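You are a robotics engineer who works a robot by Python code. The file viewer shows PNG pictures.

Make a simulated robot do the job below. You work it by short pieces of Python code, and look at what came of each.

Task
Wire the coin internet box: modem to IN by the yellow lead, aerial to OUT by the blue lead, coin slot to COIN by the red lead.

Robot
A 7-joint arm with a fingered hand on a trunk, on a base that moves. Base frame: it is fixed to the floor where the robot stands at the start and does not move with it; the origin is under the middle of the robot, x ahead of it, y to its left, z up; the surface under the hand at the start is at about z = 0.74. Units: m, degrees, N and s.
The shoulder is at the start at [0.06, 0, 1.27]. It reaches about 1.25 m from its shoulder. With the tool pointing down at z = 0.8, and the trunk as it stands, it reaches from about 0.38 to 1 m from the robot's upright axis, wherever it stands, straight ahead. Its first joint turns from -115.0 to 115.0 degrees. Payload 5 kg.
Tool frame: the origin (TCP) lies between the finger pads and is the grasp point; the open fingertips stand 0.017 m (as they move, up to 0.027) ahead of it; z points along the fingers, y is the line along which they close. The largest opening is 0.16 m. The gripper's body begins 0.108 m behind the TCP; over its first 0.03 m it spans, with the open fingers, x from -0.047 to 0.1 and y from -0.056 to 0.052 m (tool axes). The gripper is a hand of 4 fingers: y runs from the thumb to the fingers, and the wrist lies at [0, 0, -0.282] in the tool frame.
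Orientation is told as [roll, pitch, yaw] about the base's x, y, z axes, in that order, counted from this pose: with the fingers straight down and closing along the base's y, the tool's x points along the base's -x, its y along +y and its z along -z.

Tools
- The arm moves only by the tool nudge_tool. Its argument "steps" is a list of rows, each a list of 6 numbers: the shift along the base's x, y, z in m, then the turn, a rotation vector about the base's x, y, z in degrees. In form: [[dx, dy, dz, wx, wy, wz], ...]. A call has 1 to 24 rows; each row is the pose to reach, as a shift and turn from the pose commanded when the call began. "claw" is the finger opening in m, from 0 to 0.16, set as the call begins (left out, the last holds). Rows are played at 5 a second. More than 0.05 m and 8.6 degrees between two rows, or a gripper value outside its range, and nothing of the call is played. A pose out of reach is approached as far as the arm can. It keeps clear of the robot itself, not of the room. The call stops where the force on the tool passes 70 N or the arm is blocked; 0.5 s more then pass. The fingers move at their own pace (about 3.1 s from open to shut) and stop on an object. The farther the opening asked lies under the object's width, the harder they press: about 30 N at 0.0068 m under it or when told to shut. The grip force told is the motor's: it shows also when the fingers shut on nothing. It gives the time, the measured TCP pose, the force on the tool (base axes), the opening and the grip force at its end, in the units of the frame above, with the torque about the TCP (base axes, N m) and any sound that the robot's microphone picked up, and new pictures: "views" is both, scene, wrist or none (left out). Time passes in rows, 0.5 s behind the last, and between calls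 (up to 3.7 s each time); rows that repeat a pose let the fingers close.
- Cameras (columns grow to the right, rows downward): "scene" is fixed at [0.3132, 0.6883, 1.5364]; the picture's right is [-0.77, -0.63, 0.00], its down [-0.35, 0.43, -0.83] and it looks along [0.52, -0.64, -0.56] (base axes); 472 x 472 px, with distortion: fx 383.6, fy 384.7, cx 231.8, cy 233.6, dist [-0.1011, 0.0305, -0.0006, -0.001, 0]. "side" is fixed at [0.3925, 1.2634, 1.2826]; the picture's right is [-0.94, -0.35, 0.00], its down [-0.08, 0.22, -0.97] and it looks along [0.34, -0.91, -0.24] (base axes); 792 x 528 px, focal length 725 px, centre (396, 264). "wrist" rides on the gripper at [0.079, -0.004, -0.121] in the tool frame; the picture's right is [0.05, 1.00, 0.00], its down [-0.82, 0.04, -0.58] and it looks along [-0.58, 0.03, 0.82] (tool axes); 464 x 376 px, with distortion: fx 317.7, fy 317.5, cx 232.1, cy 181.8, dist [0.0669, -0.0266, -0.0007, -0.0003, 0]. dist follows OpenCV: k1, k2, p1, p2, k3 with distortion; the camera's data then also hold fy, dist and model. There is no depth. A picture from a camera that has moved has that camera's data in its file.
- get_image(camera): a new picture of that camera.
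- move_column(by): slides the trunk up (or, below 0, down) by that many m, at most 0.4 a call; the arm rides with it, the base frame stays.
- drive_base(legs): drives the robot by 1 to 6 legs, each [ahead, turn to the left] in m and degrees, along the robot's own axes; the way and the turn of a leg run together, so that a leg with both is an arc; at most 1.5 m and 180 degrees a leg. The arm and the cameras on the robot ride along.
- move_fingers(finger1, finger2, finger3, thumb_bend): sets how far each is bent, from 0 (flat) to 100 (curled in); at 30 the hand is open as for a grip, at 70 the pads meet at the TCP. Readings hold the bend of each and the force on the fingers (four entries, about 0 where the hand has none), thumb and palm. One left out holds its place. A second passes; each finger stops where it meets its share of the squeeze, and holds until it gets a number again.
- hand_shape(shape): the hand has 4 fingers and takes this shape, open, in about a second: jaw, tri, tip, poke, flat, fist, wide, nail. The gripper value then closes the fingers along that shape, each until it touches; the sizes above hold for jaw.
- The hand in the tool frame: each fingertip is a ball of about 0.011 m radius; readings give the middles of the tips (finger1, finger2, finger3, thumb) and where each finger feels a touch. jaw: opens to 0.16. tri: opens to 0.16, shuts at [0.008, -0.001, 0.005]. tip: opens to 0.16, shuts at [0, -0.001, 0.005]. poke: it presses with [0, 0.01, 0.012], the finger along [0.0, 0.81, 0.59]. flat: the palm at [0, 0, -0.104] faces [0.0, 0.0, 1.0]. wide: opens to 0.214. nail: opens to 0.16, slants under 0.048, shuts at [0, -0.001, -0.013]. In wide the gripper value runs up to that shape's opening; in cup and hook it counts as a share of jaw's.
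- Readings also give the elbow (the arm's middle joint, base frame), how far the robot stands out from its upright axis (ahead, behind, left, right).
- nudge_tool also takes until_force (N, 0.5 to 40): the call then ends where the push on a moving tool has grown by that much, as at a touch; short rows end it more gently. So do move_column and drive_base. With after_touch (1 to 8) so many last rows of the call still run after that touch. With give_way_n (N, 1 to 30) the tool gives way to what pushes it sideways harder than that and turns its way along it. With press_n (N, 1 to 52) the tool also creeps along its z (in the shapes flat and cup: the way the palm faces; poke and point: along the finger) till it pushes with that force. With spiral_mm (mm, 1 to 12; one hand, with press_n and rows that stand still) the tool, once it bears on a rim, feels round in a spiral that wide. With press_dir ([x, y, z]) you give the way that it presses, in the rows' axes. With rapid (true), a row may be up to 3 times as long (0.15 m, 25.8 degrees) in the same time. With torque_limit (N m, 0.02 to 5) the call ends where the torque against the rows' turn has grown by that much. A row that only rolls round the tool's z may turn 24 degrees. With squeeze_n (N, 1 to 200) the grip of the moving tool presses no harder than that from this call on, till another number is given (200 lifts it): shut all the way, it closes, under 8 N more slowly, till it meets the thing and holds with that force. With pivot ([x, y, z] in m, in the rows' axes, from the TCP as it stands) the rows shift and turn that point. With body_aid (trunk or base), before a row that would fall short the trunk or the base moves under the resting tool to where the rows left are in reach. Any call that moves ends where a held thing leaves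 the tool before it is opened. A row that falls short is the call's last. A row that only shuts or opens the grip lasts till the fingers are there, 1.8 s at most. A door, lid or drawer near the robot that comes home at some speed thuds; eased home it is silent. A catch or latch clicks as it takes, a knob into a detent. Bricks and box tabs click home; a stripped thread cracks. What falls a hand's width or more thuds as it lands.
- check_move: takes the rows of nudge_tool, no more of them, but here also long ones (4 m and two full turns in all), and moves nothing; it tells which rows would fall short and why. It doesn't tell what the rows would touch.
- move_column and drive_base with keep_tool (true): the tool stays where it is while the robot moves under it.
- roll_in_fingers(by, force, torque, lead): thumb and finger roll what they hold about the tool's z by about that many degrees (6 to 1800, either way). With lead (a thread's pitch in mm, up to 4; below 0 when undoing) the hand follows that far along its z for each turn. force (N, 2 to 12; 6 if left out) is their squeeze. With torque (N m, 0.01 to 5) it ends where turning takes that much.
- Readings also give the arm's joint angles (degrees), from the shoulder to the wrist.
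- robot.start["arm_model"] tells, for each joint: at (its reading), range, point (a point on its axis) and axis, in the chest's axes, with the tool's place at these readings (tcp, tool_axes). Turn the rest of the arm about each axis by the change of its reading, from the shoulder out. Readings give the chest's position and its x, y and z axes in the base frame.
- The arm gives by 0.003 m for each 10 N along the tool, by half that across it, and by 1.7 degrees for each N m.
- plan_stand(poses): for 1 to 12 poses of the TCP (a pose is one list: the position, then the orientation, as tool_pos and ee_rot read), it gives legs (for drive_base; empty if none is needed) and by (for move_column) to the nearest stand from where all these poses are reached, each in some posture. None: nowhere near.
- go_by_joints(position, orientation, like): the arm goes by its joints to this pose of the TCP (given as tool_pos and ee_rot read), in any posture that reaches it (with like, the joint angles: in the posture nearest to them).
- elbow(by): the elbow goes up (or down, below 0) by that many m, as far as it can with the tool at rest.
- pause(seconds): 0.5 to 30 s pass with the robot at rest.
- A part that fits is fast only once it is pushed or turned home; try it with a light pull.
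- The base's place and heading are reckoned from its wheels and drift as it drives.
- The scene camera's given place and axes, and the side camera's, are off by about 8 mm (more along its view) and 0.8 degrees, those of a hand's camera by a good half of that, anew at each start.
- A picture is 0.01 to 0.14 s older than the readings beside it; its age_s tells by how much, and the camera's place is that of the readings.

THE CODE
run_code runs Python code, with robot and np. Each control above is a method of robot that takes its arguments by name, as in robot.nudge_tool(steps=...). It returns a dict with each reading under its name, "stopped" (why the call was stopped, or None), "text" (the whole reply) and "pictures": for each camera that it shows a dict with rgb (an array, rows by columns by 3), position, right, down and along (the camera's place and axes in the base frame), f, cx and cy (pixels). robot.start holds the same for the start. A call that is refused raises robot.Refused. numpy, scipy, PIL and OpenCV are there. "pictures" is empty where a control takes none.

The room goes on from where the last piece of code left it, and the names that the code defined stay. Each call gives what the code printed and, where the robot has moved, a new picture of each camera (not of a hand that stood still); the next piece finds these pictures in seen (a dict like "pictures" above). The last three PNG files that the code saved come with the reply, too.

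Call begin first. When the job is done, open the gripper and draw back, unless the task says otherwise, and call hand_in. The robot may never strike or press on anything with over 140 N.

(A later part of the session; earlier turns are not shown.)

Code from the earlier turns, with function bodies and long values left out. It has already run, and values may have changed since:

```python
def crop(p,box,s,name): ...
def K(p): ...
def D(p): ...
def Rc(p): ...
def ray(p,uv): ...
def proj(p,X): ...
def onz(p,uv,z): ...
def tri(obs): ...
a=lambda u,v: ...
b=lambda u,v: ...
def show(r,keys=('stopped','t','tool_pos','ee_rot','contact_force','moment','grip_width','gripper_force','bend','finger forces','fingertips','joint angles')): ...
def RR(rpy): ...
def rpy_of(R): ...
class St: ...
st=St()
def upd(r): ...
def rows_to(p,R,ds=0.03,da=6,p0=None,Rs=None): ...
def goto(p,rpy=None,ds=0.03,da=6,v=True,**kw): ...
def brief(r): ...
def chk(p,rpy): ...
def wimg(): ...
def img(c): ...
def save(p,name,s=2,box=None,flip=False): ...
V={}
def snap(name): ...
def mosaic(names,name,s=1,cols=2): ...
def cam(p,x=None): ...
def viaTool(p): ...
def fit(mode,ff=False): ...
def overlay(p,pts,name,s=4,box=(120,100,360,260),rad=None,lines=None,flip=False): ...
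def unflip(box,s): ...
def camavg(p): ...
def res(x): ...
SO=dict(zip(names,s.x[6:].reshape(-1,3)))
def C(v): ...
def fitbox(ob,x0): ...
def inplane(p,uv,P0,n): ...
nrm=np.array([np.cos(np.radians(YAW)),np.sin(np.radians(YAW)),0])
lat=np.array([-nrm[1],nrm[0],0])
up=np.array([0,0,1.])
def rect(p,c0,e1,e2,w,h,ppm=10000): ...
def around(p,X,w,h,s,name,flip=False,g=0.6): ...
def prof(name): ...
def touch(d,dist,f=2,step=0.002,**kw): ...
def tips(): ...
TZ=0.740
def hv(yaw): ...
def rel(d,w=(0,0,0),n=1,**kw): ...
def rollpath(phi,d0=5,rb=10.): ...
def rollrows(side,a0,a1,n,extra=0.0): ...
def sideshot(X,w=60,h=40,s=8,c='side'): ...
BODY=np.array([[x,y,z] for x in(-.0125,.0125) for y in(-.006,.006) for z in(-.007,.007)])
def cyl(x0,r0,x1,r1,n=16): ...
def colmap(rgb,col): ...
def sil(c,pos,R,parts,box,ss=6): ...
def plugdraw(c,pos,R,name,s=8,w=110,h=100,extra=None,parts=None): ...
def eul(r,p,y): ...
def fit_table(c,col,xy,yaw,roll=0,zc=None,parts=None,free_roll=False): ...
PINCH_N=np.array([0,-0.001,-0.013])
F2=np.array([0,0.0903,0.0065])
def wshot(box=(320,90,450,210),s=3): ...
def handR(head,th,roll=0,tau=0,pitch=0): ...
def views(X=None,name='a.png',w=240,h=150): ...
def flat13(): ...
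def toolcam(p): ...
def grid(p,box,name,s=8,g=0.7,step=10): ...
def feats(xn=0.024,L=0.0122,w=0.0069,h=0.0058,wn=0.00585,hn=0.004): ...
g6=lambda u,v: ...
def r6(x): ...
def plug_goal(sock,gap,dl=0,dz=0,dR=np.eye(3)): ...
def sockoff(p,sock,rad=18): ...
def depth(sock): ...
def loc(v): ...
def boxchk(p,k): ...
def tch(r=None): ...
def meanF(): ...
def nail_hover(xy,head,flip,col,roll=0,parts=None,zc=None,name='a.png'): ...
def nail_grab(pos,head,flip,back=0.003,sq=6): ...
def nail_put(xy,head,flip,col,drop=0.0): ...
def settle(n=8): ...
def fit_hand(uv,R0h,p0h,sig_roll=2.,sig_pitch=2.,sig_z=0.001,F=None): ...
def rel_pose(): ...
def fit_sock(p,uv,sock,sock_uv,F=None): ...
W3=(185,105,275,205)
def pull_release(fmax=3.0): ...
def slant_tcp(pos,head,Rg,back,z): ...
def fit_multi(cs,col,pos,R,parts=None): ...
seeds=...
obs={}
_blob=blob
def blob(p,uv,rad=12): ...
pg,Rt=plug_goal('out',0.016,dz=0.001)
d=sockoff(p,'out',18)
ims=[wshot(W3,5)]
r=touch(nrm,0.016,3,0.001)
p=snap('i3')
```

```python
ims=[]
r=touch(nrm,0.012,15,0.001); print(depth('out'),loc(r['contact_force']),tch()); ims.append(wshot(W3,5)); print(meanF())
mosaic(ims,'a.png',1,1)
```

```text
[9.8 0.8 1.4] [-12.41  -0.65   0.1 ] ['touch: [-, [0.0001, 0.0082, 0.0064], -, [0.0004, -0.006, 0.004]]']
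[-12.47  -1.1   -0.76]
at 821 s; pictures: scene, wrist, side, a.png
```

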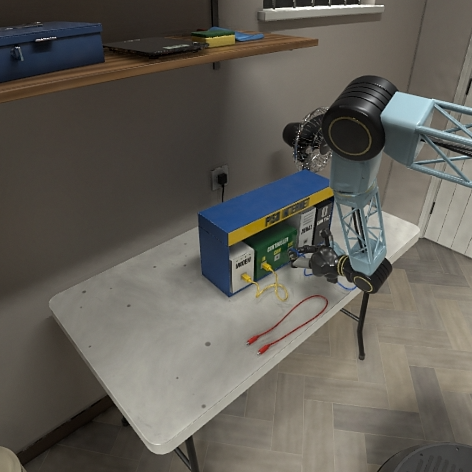

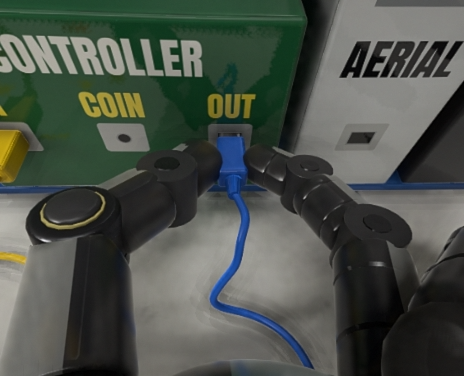

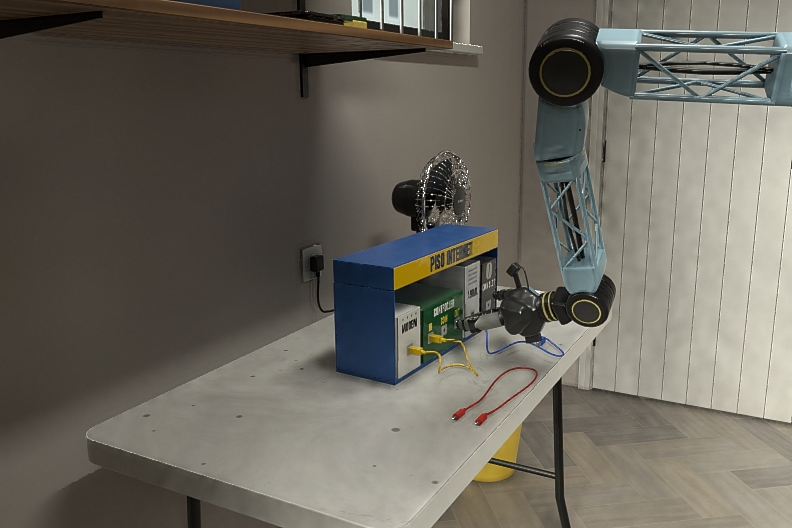

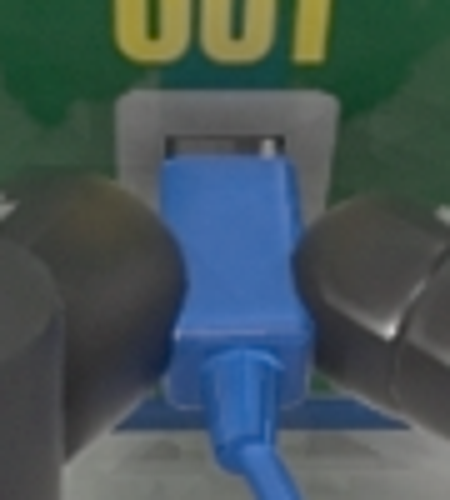

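```python
def push_home(sock,fmax=17.5,n=8,step=0.001):
    ims=[]
    for i in range(n):
        r=rel(nrm*step); h=[l for l in tch() if 'heard' in l]; f=meanF(); h+=[l for l in tch() if 'heard' in l]
        print(depth(sock),f,h); ims.append(wshot(W3,4))
        if h or -f[0]>fmax: break
    mosaic(ims[-4:],'a.png',1,len(ims[-4:])); return h
push_home('out')
```

```text
[10.2 -0.2  1.6] [-13.19  -0.02  -0.26] []
[10.5 -0.3  1.9] [-14.79  -0.9   -1.07] []
[14.7  0.6  1. ] [-10.11  -0.65  -1.17] ['heard: snap']
at 824 s; pictures: scene, wrist, side, a.png
```

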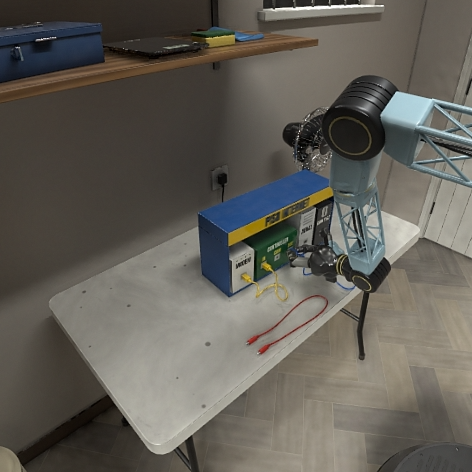

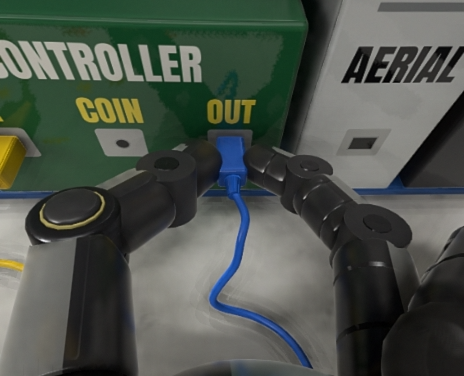

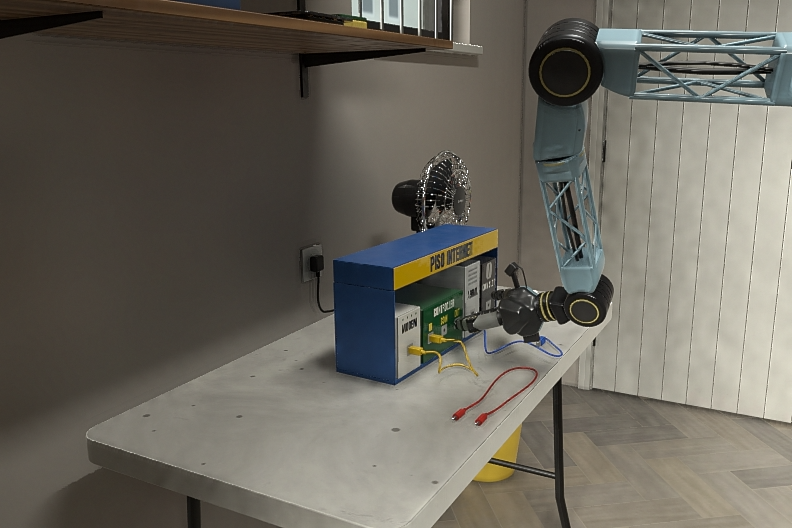

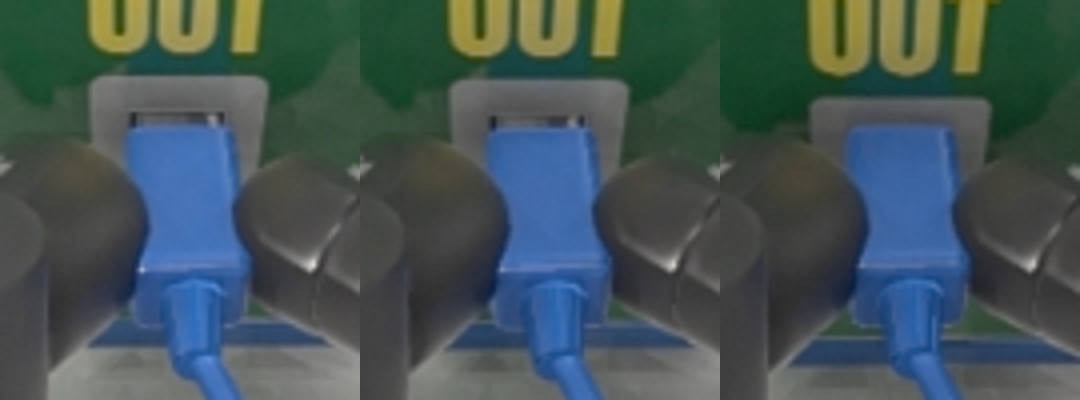

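```python
pull_release(); show(st.r)
```

```text
0.0 [-9.55 -0.1  -1.55] []
-0.2 [-6.48 -0.65 -2.43] []
-0.4 [-3.24 -0.68 -0.65] []
-0.6 [-2.54  0.74 -0.56] []
-1.7 [-0.68 -0.07 -0.42] []
-2.1 [ 2.28 -0.2  -0.25] []
-0.5 [ 4.33 -1.3  -1.9 ] []
[ 0.25 -0.51 -2.66]
[0.0, 0.1, 0.0, 0.0, 0.0, 0.0] ['mean force: [-0.32, 0.04, -0.38]']
stopped: None | t: 837.7 | tool_pos: [0.7108, -0.1752, 0.9165] | ee_rot: [-3.3, 71.2, 162.8] | contact_force: [-0.5, -0.5, 0.5] | moment: [0.0, 0.02, 0.02] | grip_width: 0.028 | gripper_force: 0.0 | bend: [2.0, 63.0, 0.0, 63.0] | finger forces: [0.1, 0.0, 0.0, 0.1, 0.0, 0.0] | fingertips: [[0.0305, 0.1219, -0.0124], [-0.0003, 0.0248, 0.0056], [-0.0299, 0.1252, -0.0151], [-0.0004, -0.0258, 0.005]] | joint angles: [-7.6, 68.3, -22.4, 128.9, 4.7, -83.6, 114.4]
at 838 s; pictures: scene, wrist, side, a.png
```

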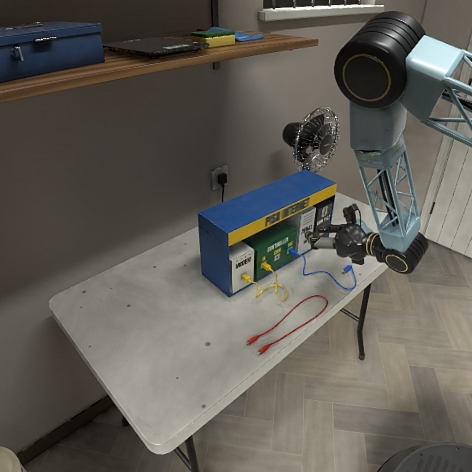

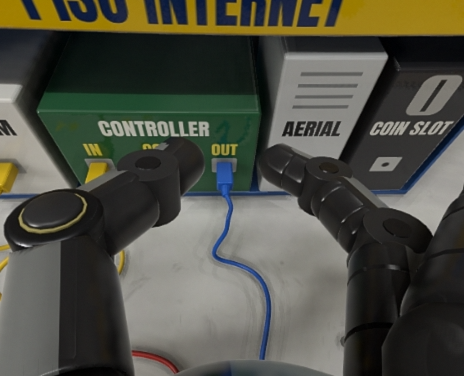

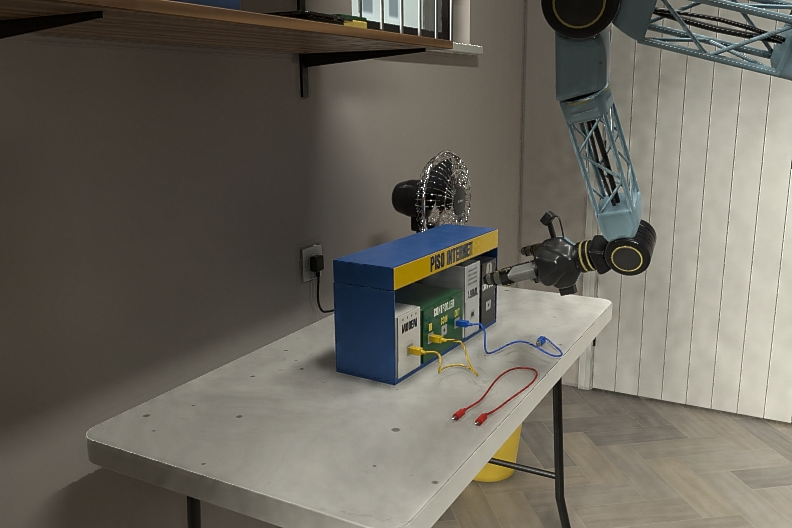

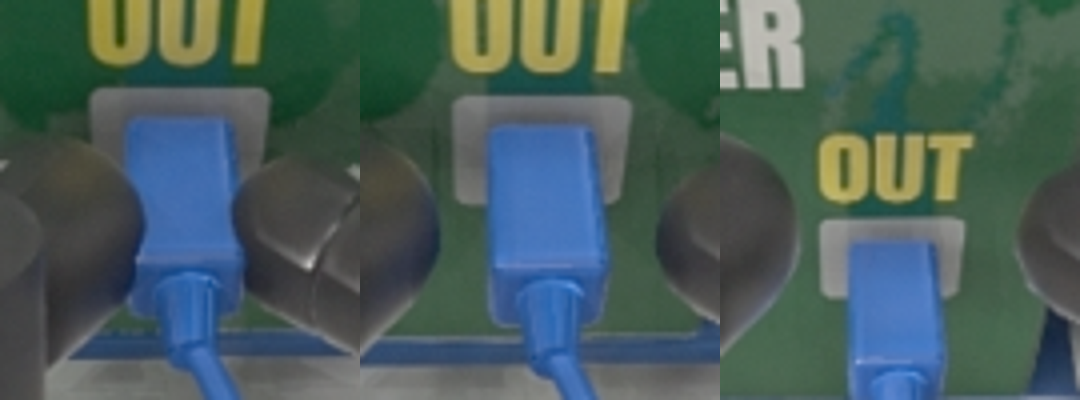

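```python
goto([0.62,-0.22,0.97],st.R,ds=0.02,v=False)
goto([0.61,-0.26,0.93],[0,0,180],ds=0.02,da=6)
upd(robot.hand_shape(shape='nail')); upd(robot.nudge_tool(steps=[[0]*6]*2,claw=0.028))
goto([0.62,-0.27,0.88],[0,0,-95],ds=0.02,da=7)
p=snap('t1'); save(p,'a.png',2)
```

```text
stopped: None | t: 844.2 | tool_pos: [0.611, -0.261, 0.9299] | ee_rot: [0.0, 0.3, 179.9] | contact_force: [-0.1, 0.0, 0.3] | grip_width: 0.028 | gripper_force: 0.2 | joint angles: [41.1, 45.8, 19.9, 111.7, -31.8, 27.7, 91.9] | elbow: [0.3601, -0.2431, 1.6013]
stopped: None | t: 851.5 | tool_pos: [0.6182, -0.2701, 0.8796] | ee_rot: [-0.1, 0.0, -94.9] | contact_force: [-0.5, 1.3, -0.7] | grip_width: 0.0292 | gripper_force: 0.0 | joint angles: [52.6, 56.7, 34.6, 108.4, -57.6, 34.3, 25.5] | elbow: [0.3445, -0.335, 1.5287]
at 852 s; pictures: scene, wrist, side, a.png
```

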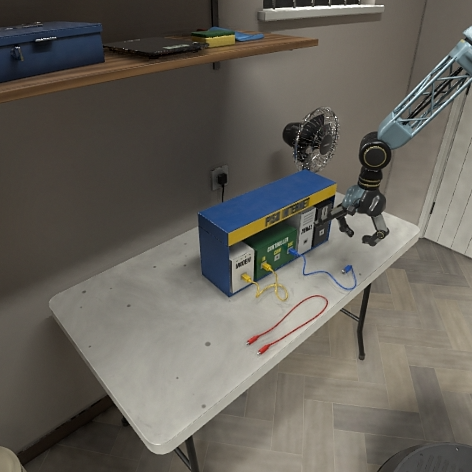

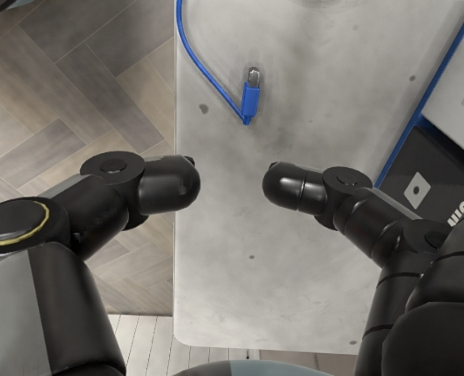

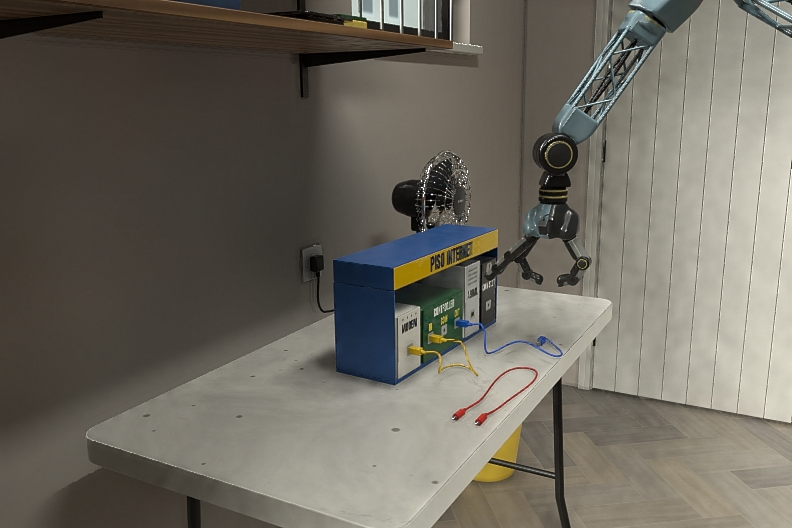

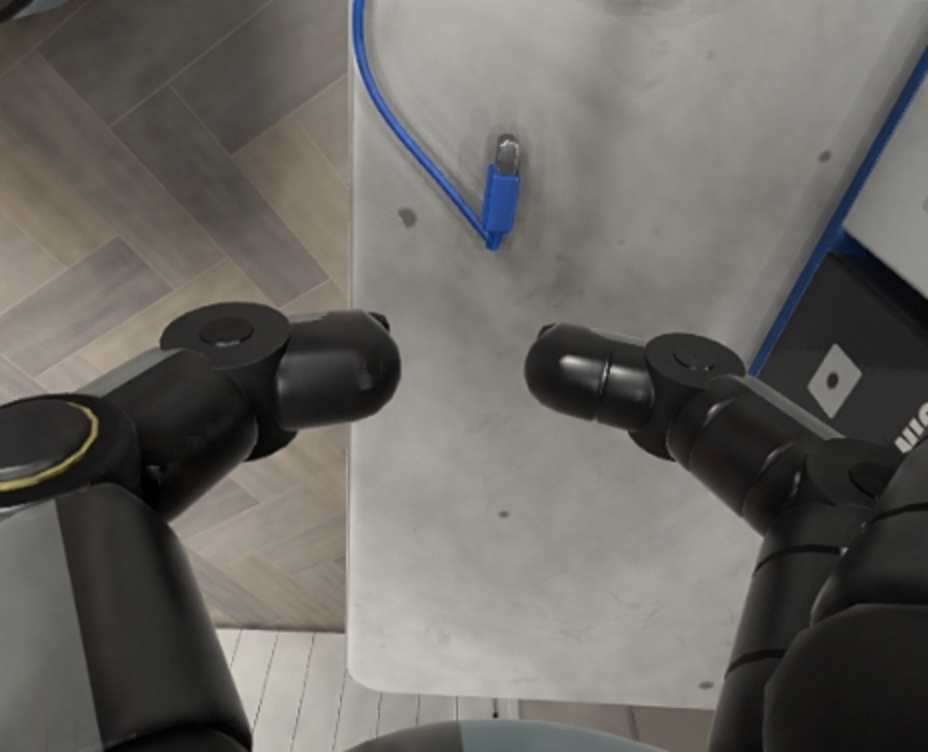

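```python
pos,R,x,e=fit_table(C('t1'),'b',onz(C('t1'),(251,101),0.747)[:2],78,roll=0); print(pos,x,e)
goto([pos[0]-0.004,pos[1]+0.015,0.80],[0,0,-100],ds=0.015); p=snap('t2'); print(tips())
for rl in (0,90): print(fit_table(C(p),'b',pos[:2],78,roll=rl)[2:])
G=grid(p,(130,30,310,190),'a.png',6)
```

```text
[ 0.635 -0.288  0.747] [ 634.9615 -288.0209   79.8248] 309.1379699707031
stopped: None | t: 853.6 | tool_pos: [0.6306, -0.2723, 0.7999] | ee_rot: [-0.1, -0.2, -99.7] | contact_force: [0.0, 0.0, -0.6] | grip_width: 0.0292 | gripper_force: 0.1 | joint angles: [47.8, 63.9, 28.9, 103.1, -60.4, 30.3, 32.2] | elbow: [0.3854, -0.3319, 1.4711]
[[ 0.7584 -0.2637  0.8149]
 [ 0.655  -0.276   0.812 ]
 [ 0.7476 -0.3227  0.8154]
 [ 0.6037 -0.2667  0.8139]]
(array([ 635.5219, -287.4214,   80.6615]), np.float64(405.781494140625))
(array([ 635.4358, -288.1363,   81.6037]), np.float64(408.3222961425781))
at 854 s; pictures: scene, wrist, side, a.png
```

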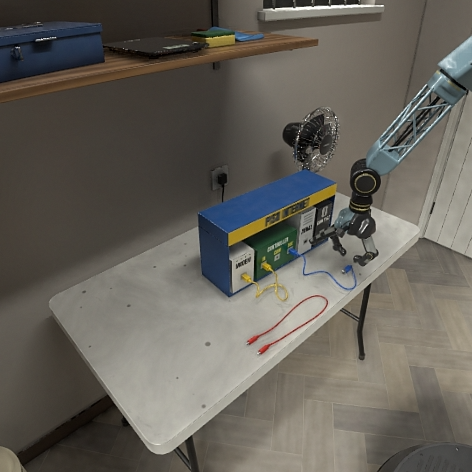

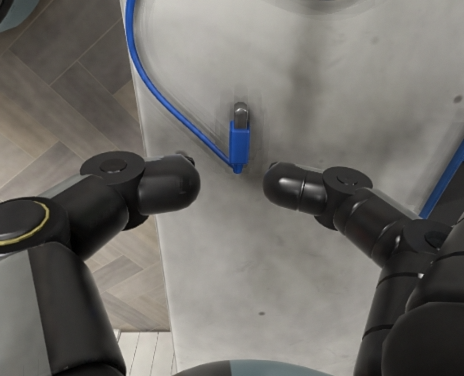

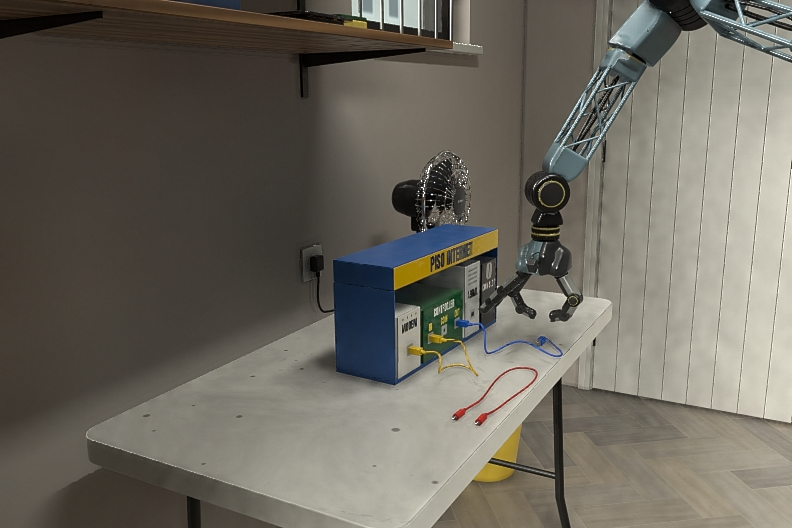

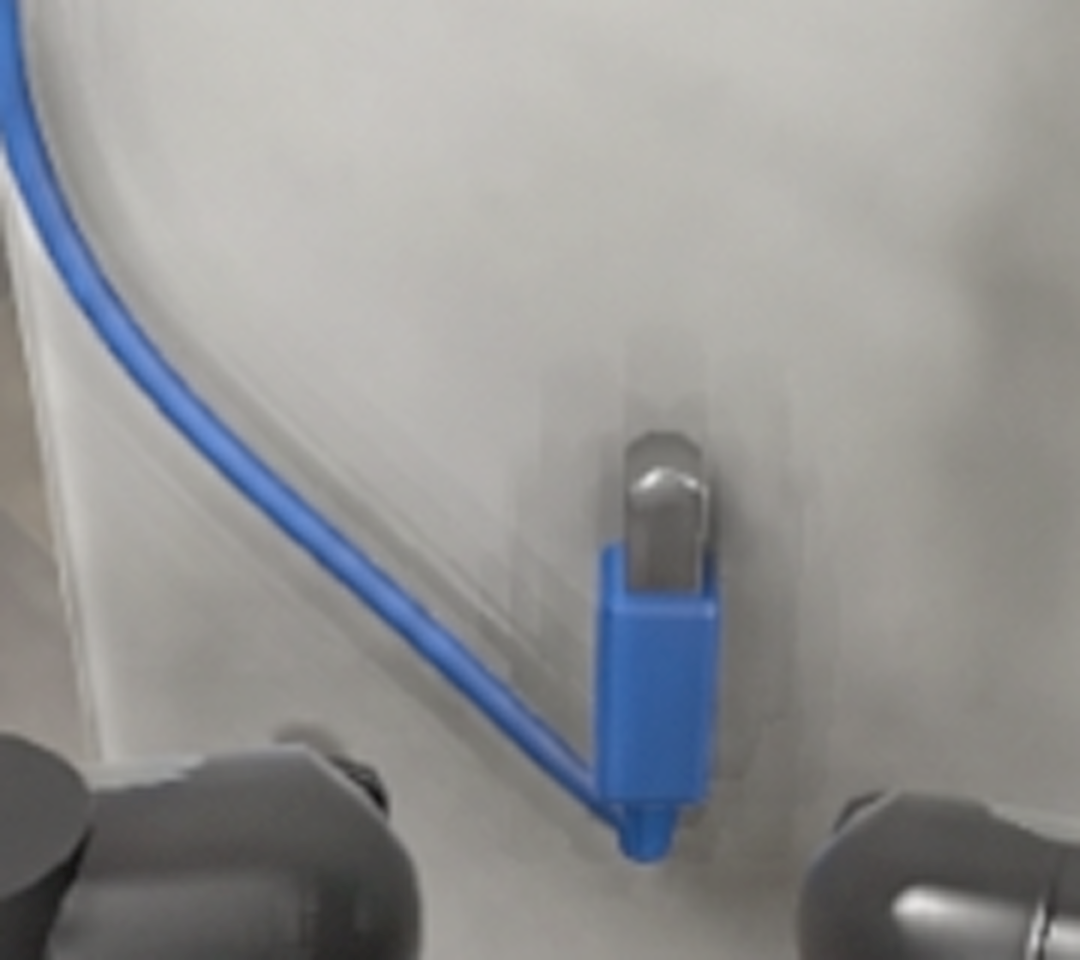

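```python
b2p=np.array([0.6353,-0.2877,0.747]); hd=80.7
upd(robot.nudge_tool(steps=[[0]*6]*3,claw=0.023))
Rg=RR([0,0,hd+180]); tcp=b2p+hv(hd)*0.02-Rg@PINCH_N; tcp[2]=TZ+0.02
goto(tcp,Rg,ds=0.012,v=False); print(tips()); W_=(140,110,320,250); ims=[wshot(W_)]
tcp[2]=TZ+0.009; goto(tcp,Rg,ds=0.006,v=False)
r=touch([0,0,-1],0.014,2,0.001); print(st.p,r['finger forces'],tch()); ims.append(wshot(W_))
r=rel(-hv(hd)*0.015+up*0.0005,n=8); print(st.p,r['finger forces'],tch()); ims.append(wshot(W_))
mosaic(ims,'a.png',1,3)
```

```text
[[ 0.7692 -0.2587  0.7735]
 [ 0.6645 -0.2716  0.7735]
 [ 0.7603 -0.3185  0.7758]
 [ 0.6196 -0.2638  0.7745]]
[ 0.6369 -0.2703  0.7386] [0.0, 0.1, 0.1, 0.0, 0.0, 0.0] ['stopped in row 12: the force on the tool changed by as much as was asked; the commanded po']
[ 0.6355 -0.2846  0.7394] [0.0, 0.1, 0.0, 0.0, 0.0, 0.0] []
at 863 s; pictures: scene, wrist, side, a.png
```

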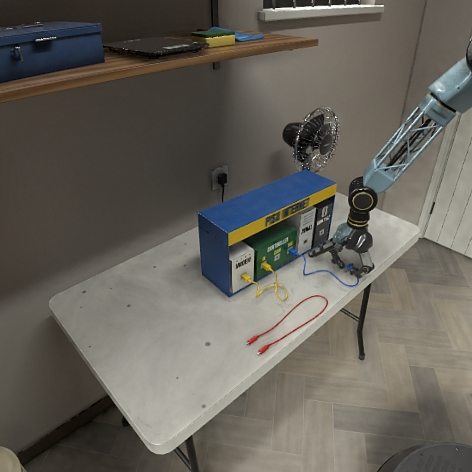

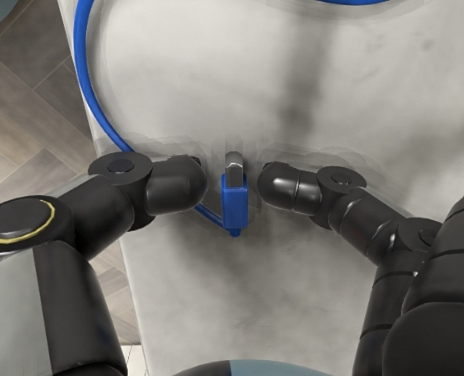

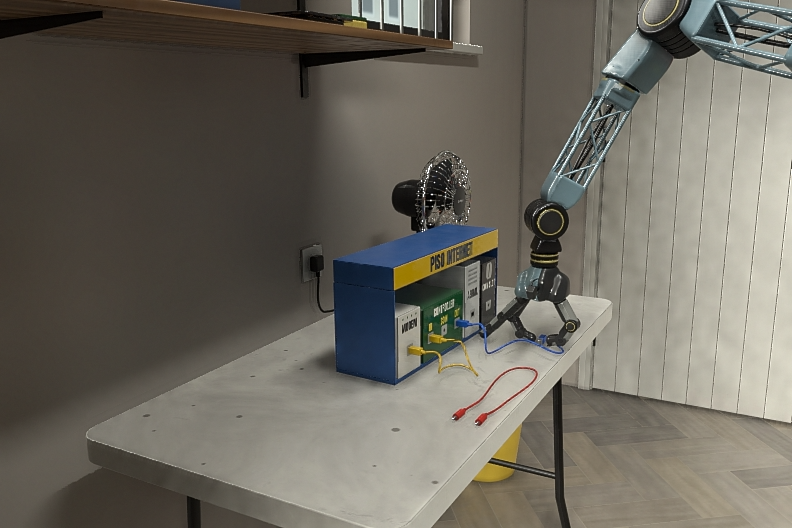

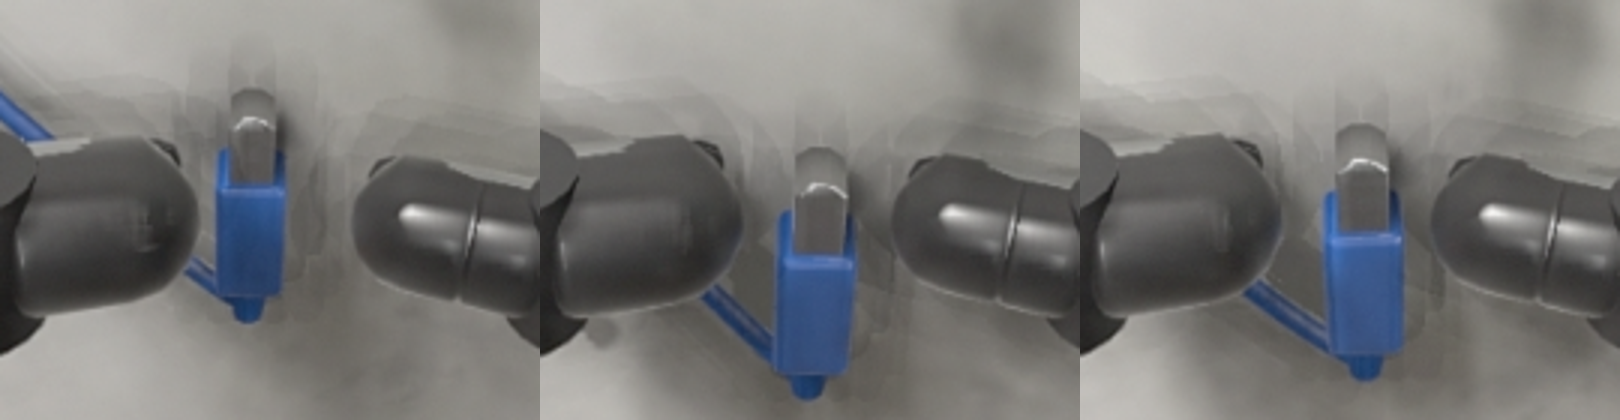

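```python
p=snap('t3'); pos,R,x,e=fit_table(C(p),'b',b2p[:2]-hv(hd)[:2]*0.01,hd,roll=0,parts=[BODY]); print(pos,x,e)
P=st.p+st.R@PINCH_N; print('pinch rel. plug: ahead,left,z',(P-pos)@hv(x[2]),(P-pos)@hv(x[2]+90),P[2]-TZ)
plugdraw(C(p),pos,R,'a.png')
```

```text
[ 0.6353 -0.3029  0.747 ] [ 635.2883 -302.8714   81.4499] 369.46337890625
pinch rel. plug: ahead,left,z 0.018180309981395283 0.0034916151447634955 0.012194506667921323
at 863 s; pictures: scene, wrist, side, a.png
```

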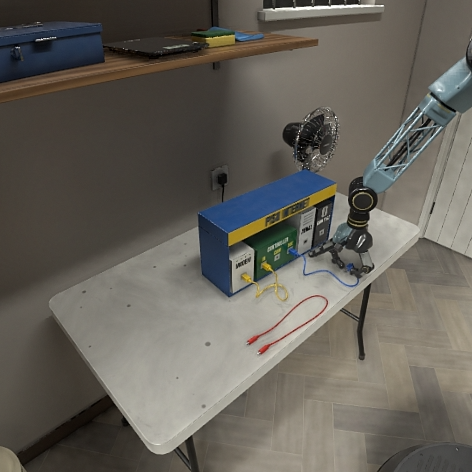

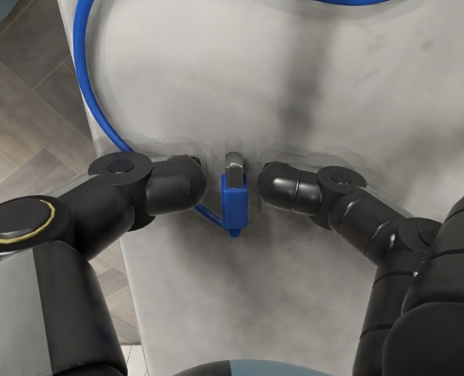

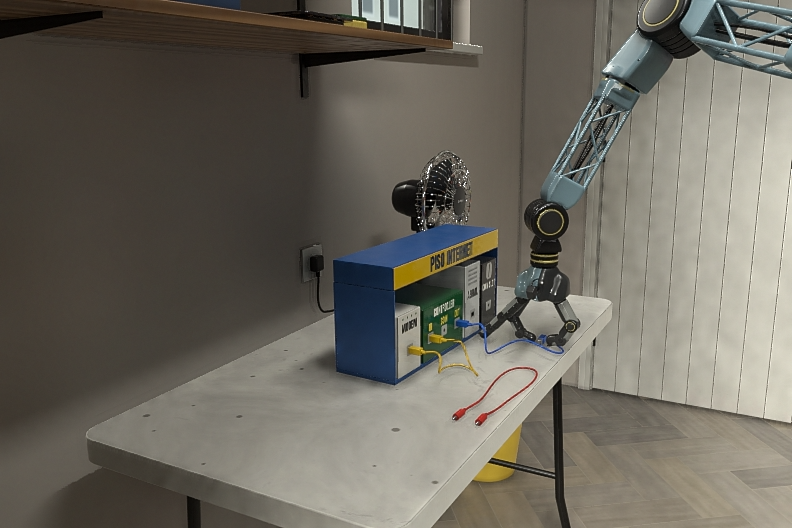

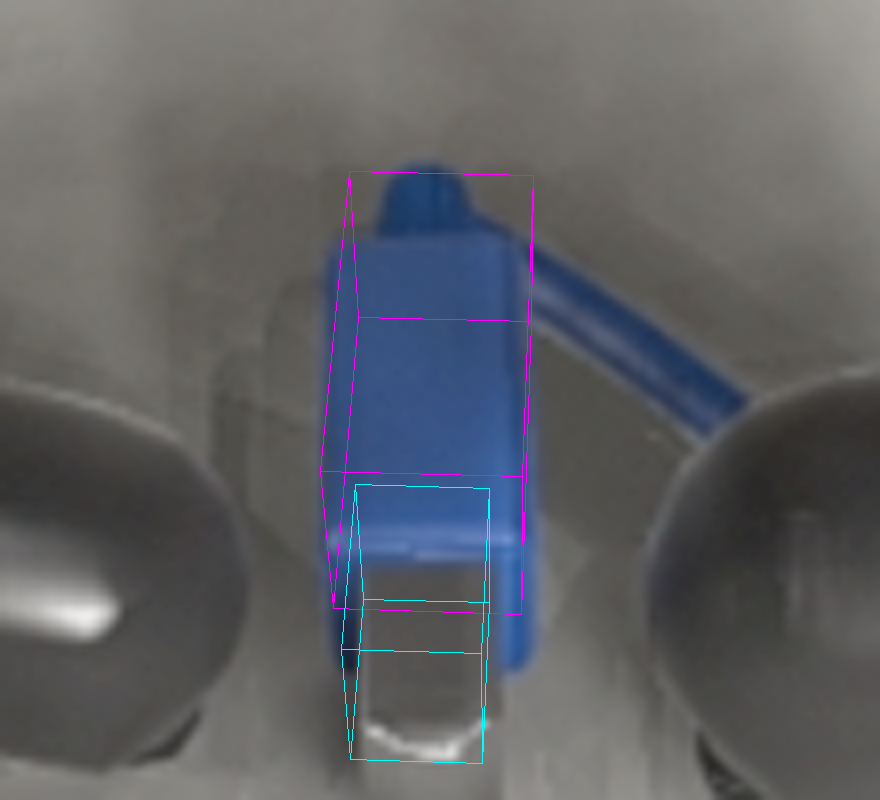

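```python
W_=(165,120,305,250)
upd(robot.nudge_tool(steps=[[0.001,0,0.0008,0,0,0]]*3,claw=0.0165)); ims=[wshot(W_)]
rel(-hv(hd)*0.006,n=4); ims.append(wshot(W_))
r=upd(robot.nudge_tool(steps=[[0]*6]*6,claw=0.0,squeeze_n=6,press_n=1.5)); print(r['grip_width'],r['finger forces'],tch()); ims.append(wshot(W_))
r=rel([-0.006,0,0.024],n=4); print(r['stopped'],r['grip_width'],r['finger forces'],tch()); ims.append(wshot(W_)); mosaic(ims,'b.png',1,4)
```

```text
0.0077 [3.0, 4.4, 3.0, 0.0, 4.4, 0.0] ['mean force: [3.09, -0.54, 4.48]', 'touch: [[0.0308, 0.1065, 0.0078], [-0.0021, 0.0057, -0.0124], [-0.0302, 0.1058, 0.0082], [']
None 0.0077 [0.1, 4.4, 0.0, 0.0, 4.6, 0.1] ['touch: [-, [-0.002, 0.0055, -0.0118], -, [-0.0014, -0.0072, -0.0142]]']
at 869 s; pictures: scene, wrist, side, b.png
```

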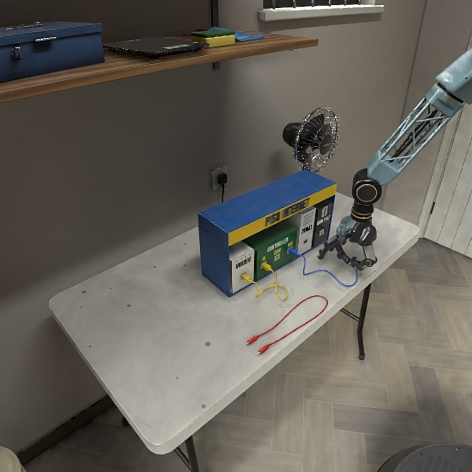

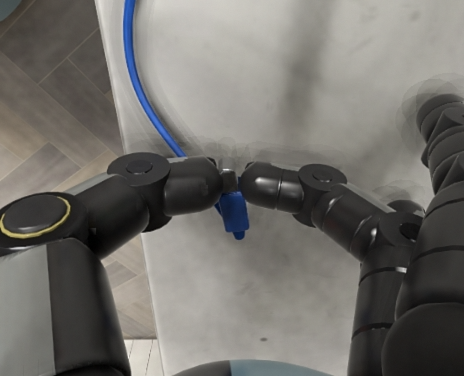

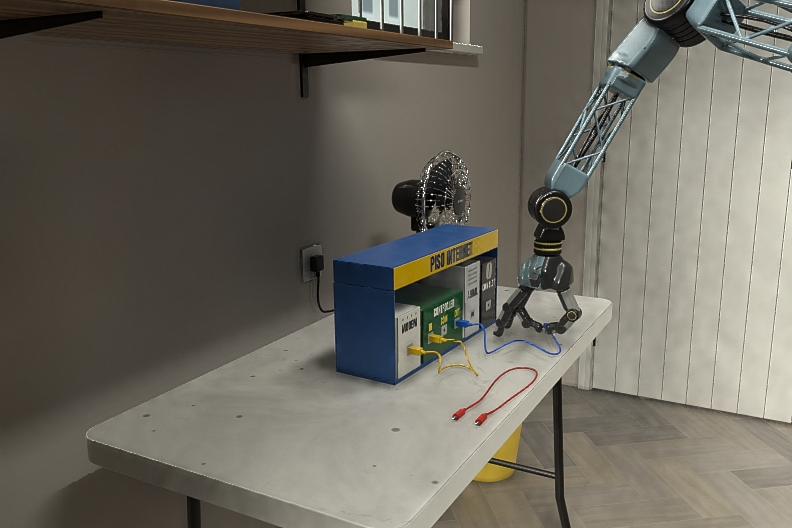

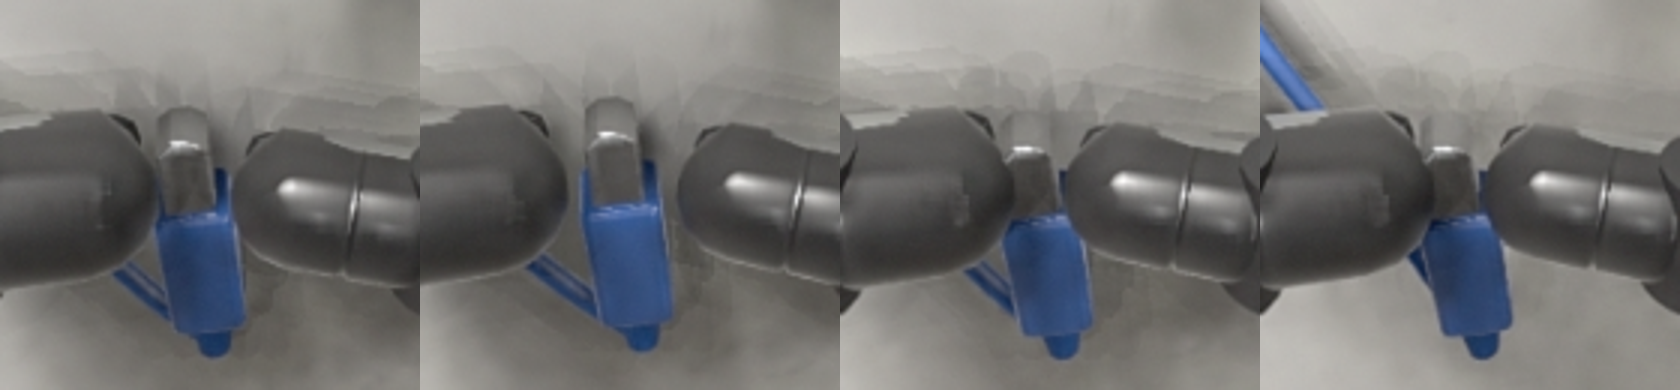

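```python
W_=(120,60,340,290); ims=[]
for xy,yaw in [((0.628,-0.32),-140),((0.628,-0.35),-180),((0.618,-0.39),-220),((0.605,-0.42),-258)]:
    r=goto([xy[0],xy[1],0.764],[0,0,yaw],ds=0.01,da=5,v=False); print(r['stopped'],r['grip_width'],r['finger forces'],r['joint angles']); ims.append(wshot(W_,2))
    if r['stopped'] or r['finger forces'][1]<1.5: break
mosaic(ims,'a.png',1,len(ims))
```

```text
None 0.0074 [0.1, 4.4, 0.1, 0.0, 4.5, 0.1] [45.5, 65.9, 21.0, 98.5, -49.9, 25.5, 60.2]
None 0.0074 [0.0, 4.4, 0.0, 0.0, 4.6, 0.0] [42.9, 65.6, 15.0, 95.8, -36.2, 23.3, 87.2]
None 0.0074 [0.0, 4.3, 0.1, 0.0, 4.6, 0.0] [41.5, 65.1, 8.8, 93.8, -20.9, 22.9, 111.8]
None 0.0074 [0.0, 4.3, 0.0, 0.0, 4.6, 0.0] [39.3, 65.1, 2.6, 92.3, -6.5, 22.8, 135.8]
at 879 s; pictures: scene, wrist, side, a.png
```

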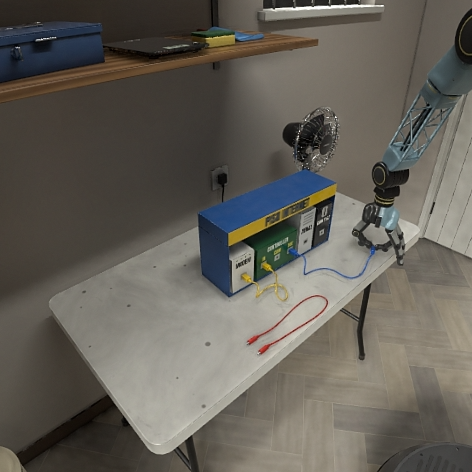

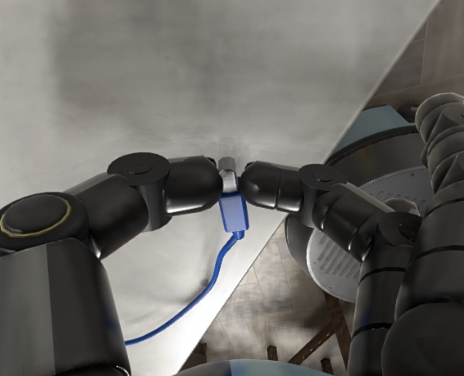

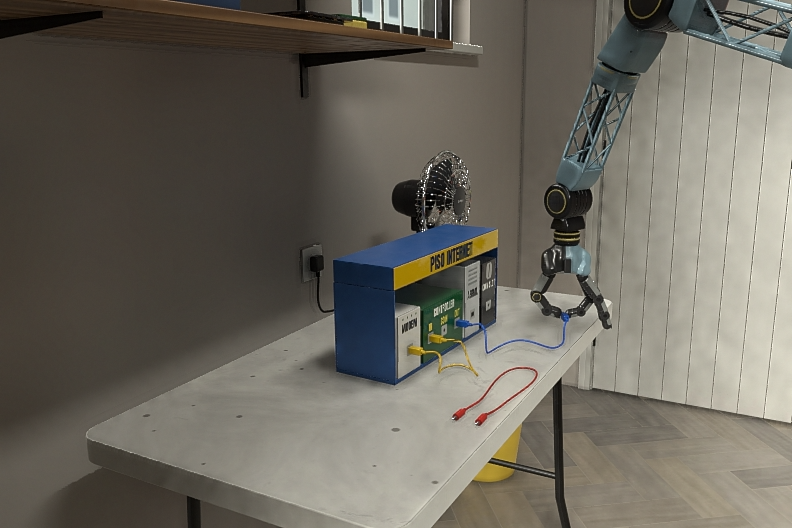

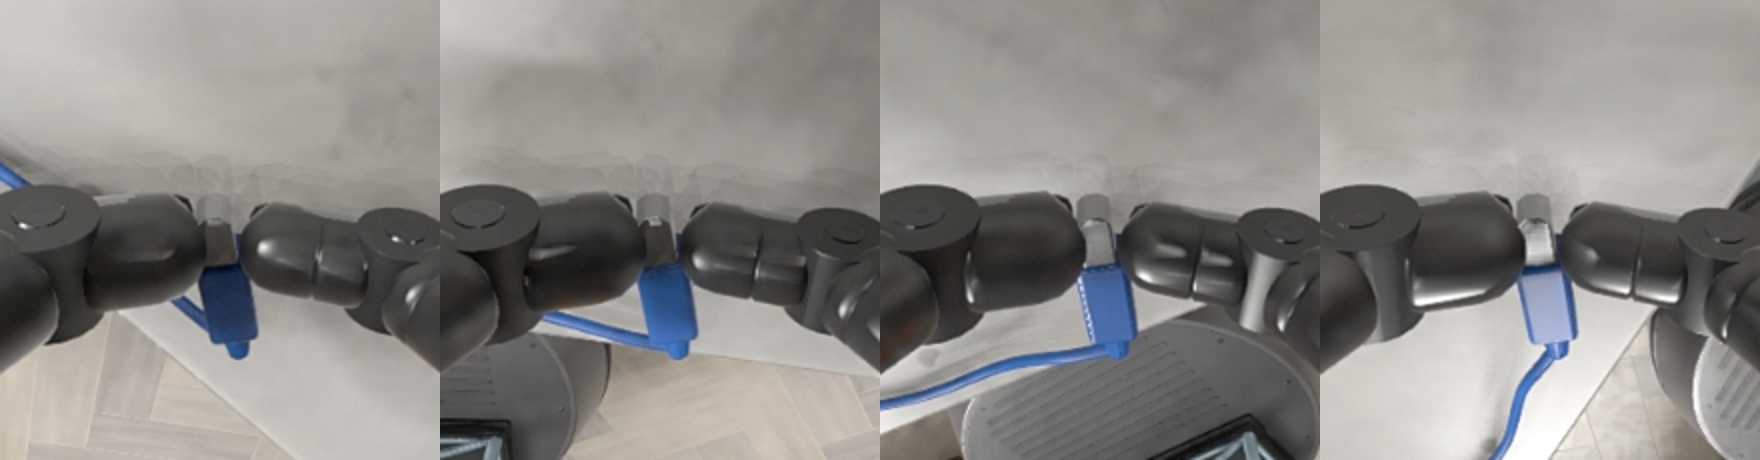

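```python
goto([0.607,-0.425,0.752],[0,0,-262],ds=0.005,v=False)
r=touch([0,0,-1],0.016,2,0.001); print(st.p,r['finger forces'],tch()); ims=[wshot((165,120,305,270))]
r=upd(robot.nudge_tool(steps=[[0,0,0.0005,0,0,0]]*5,claw=0.032)); ims.append(wshot((165,120,305,270)))
rel([0,0,0.035],n=4); rel([-0.003,0.02,0.0],n=2); p=snap('np')
for rl in (0,90):
    pos,R,x,e=fit_table(C(p),'b',(0.602,-0.41),-72,roll=rl); print(rl,pos,x,e)
grid(p,(160,70,310,220),'a.png',6); mosaic(ims,'b.png',1,2)
```

```text
[ 0.607  -0.4263  0.7396] [0.1, 4.9, 0.0, 0.0, 5.3, 0.1] ['touch: [-, [-0.003, 0.0069, -0.0107], -, [-0.0022, -0.007, -0.0146]]', 'stopped in row 14: the force on the tool changed by as much as was asked; the commanded po']
0 [ 0.6025 -0.4082  0.747 ] [ 602.4789 -408.2227  -71.8838] 317.58929443359375
90 [ 0.6022 -0.4071  0.746 ] [ 602.234  -407.0888  -72.9316] 349.968505859375
at 889 s; pictures: scene, wrist, side, a.png, b.png
```

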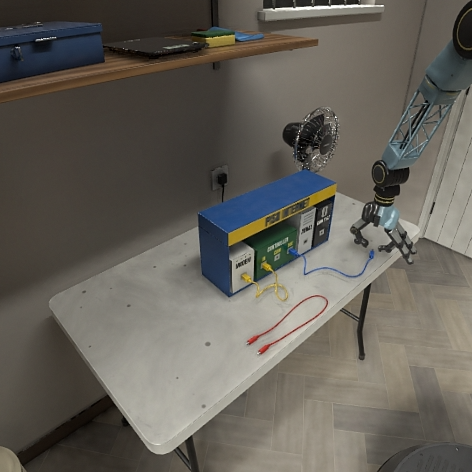

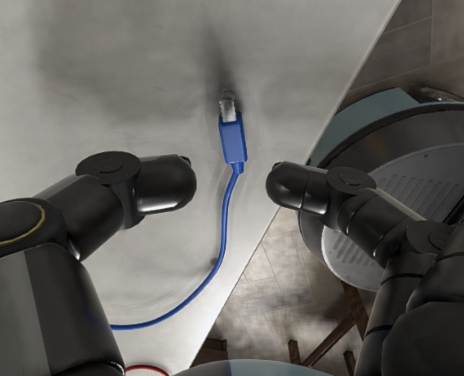

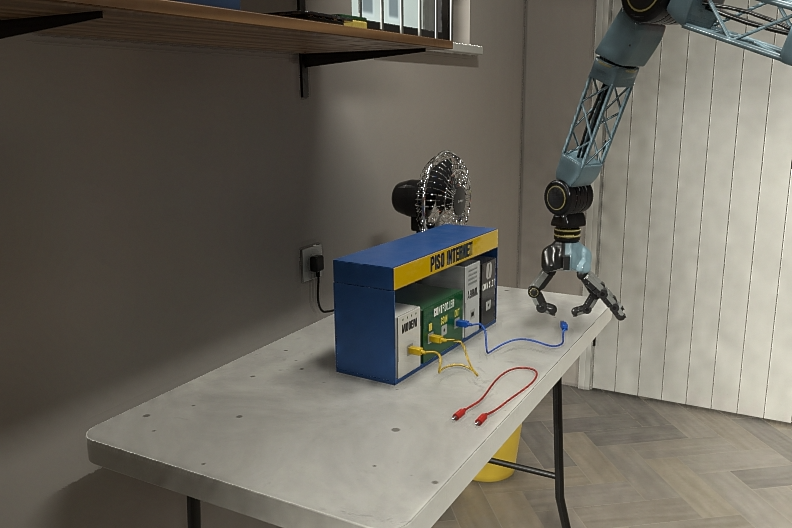

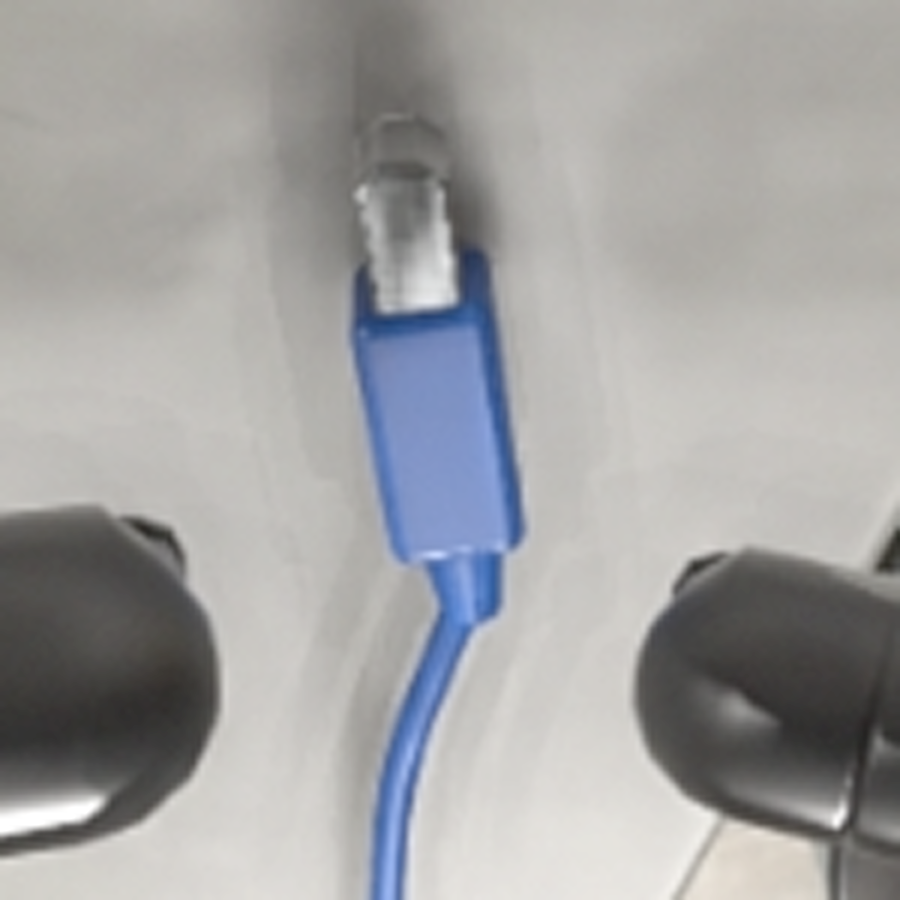

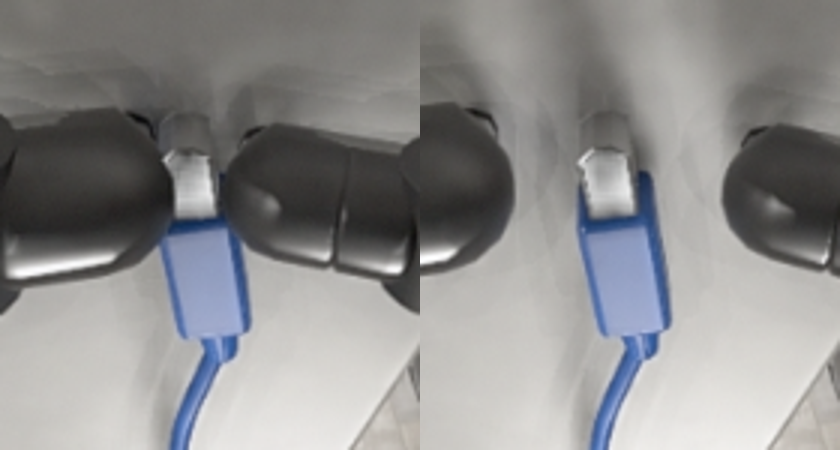

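```python
import types
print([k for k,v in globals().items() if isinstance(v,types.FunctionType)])
b2p=np.array([0.6025,-0.4082,0.747]); hd=-72.0
goto([0.56,-0.41,0.86],[0,0,-250],v=False)
goto([0.52,-0.43,0.86],[0,0,-160],da=8,v=False)
goto([0.52,-0.43,0.86],[0,0,hd],da=8,v=False)
upd(robot.hand_shape(shape='tip')); upd(robot.nudge_tool(steps=[[0]*6]*8,claw=0.16,squeeze_n=200))
Rg=RR([0,0,hd]); t=b2p-Rg@F2; t[2]=TZ+0.014+0.011+0.0065+0.03
goto(t,Rg,ds=0.015); p=snap('tp'); print(tips())
pos,R,x,e=fit_table(C(p),'b',b2p[:2],hd,roll=0); print(pos,x,e); plugdraw(C(p),pos,R,'a.png')
```

```text
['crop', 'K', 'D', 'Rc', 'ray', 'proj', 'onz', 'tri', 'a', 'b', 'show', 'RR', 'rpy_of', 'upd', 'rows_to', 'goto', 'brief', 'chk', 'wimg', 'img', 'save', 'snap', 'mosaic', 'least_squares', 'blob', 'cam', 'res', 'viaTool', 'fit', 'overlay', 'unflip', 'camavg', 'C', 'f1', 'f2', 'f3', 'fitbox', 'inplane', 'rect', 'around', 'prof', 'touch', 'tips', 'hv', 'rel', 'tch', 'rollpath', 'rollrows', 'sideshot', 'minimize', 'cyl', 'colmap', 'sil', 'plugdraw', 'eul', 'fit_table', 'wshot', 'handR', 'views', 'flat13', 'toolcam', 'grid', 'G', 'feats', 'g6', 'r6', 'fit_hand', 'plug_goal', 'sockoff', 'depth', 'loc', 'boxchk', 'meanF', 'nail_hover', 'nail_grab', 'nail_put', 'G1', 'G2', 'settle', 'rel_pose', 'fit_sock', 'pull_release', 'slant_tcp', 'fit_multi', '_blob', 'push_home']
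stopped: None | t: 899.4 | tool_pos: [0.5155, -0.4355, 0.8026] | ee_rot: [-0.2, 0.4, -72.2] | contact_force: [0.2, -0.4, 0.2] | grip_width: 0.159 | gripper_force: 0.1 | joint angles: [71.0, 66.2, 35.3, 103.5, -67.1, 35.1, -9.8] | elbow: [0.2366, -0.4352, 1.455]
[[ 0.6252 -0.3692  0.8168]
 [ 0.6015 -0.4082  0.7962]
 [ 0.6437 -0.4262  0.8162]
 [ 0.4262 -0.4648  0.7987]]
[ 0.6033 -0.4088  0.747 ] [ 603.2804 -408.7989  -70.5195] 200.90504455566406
at 900 s; pictures: scene, wrist, side, a.png
```

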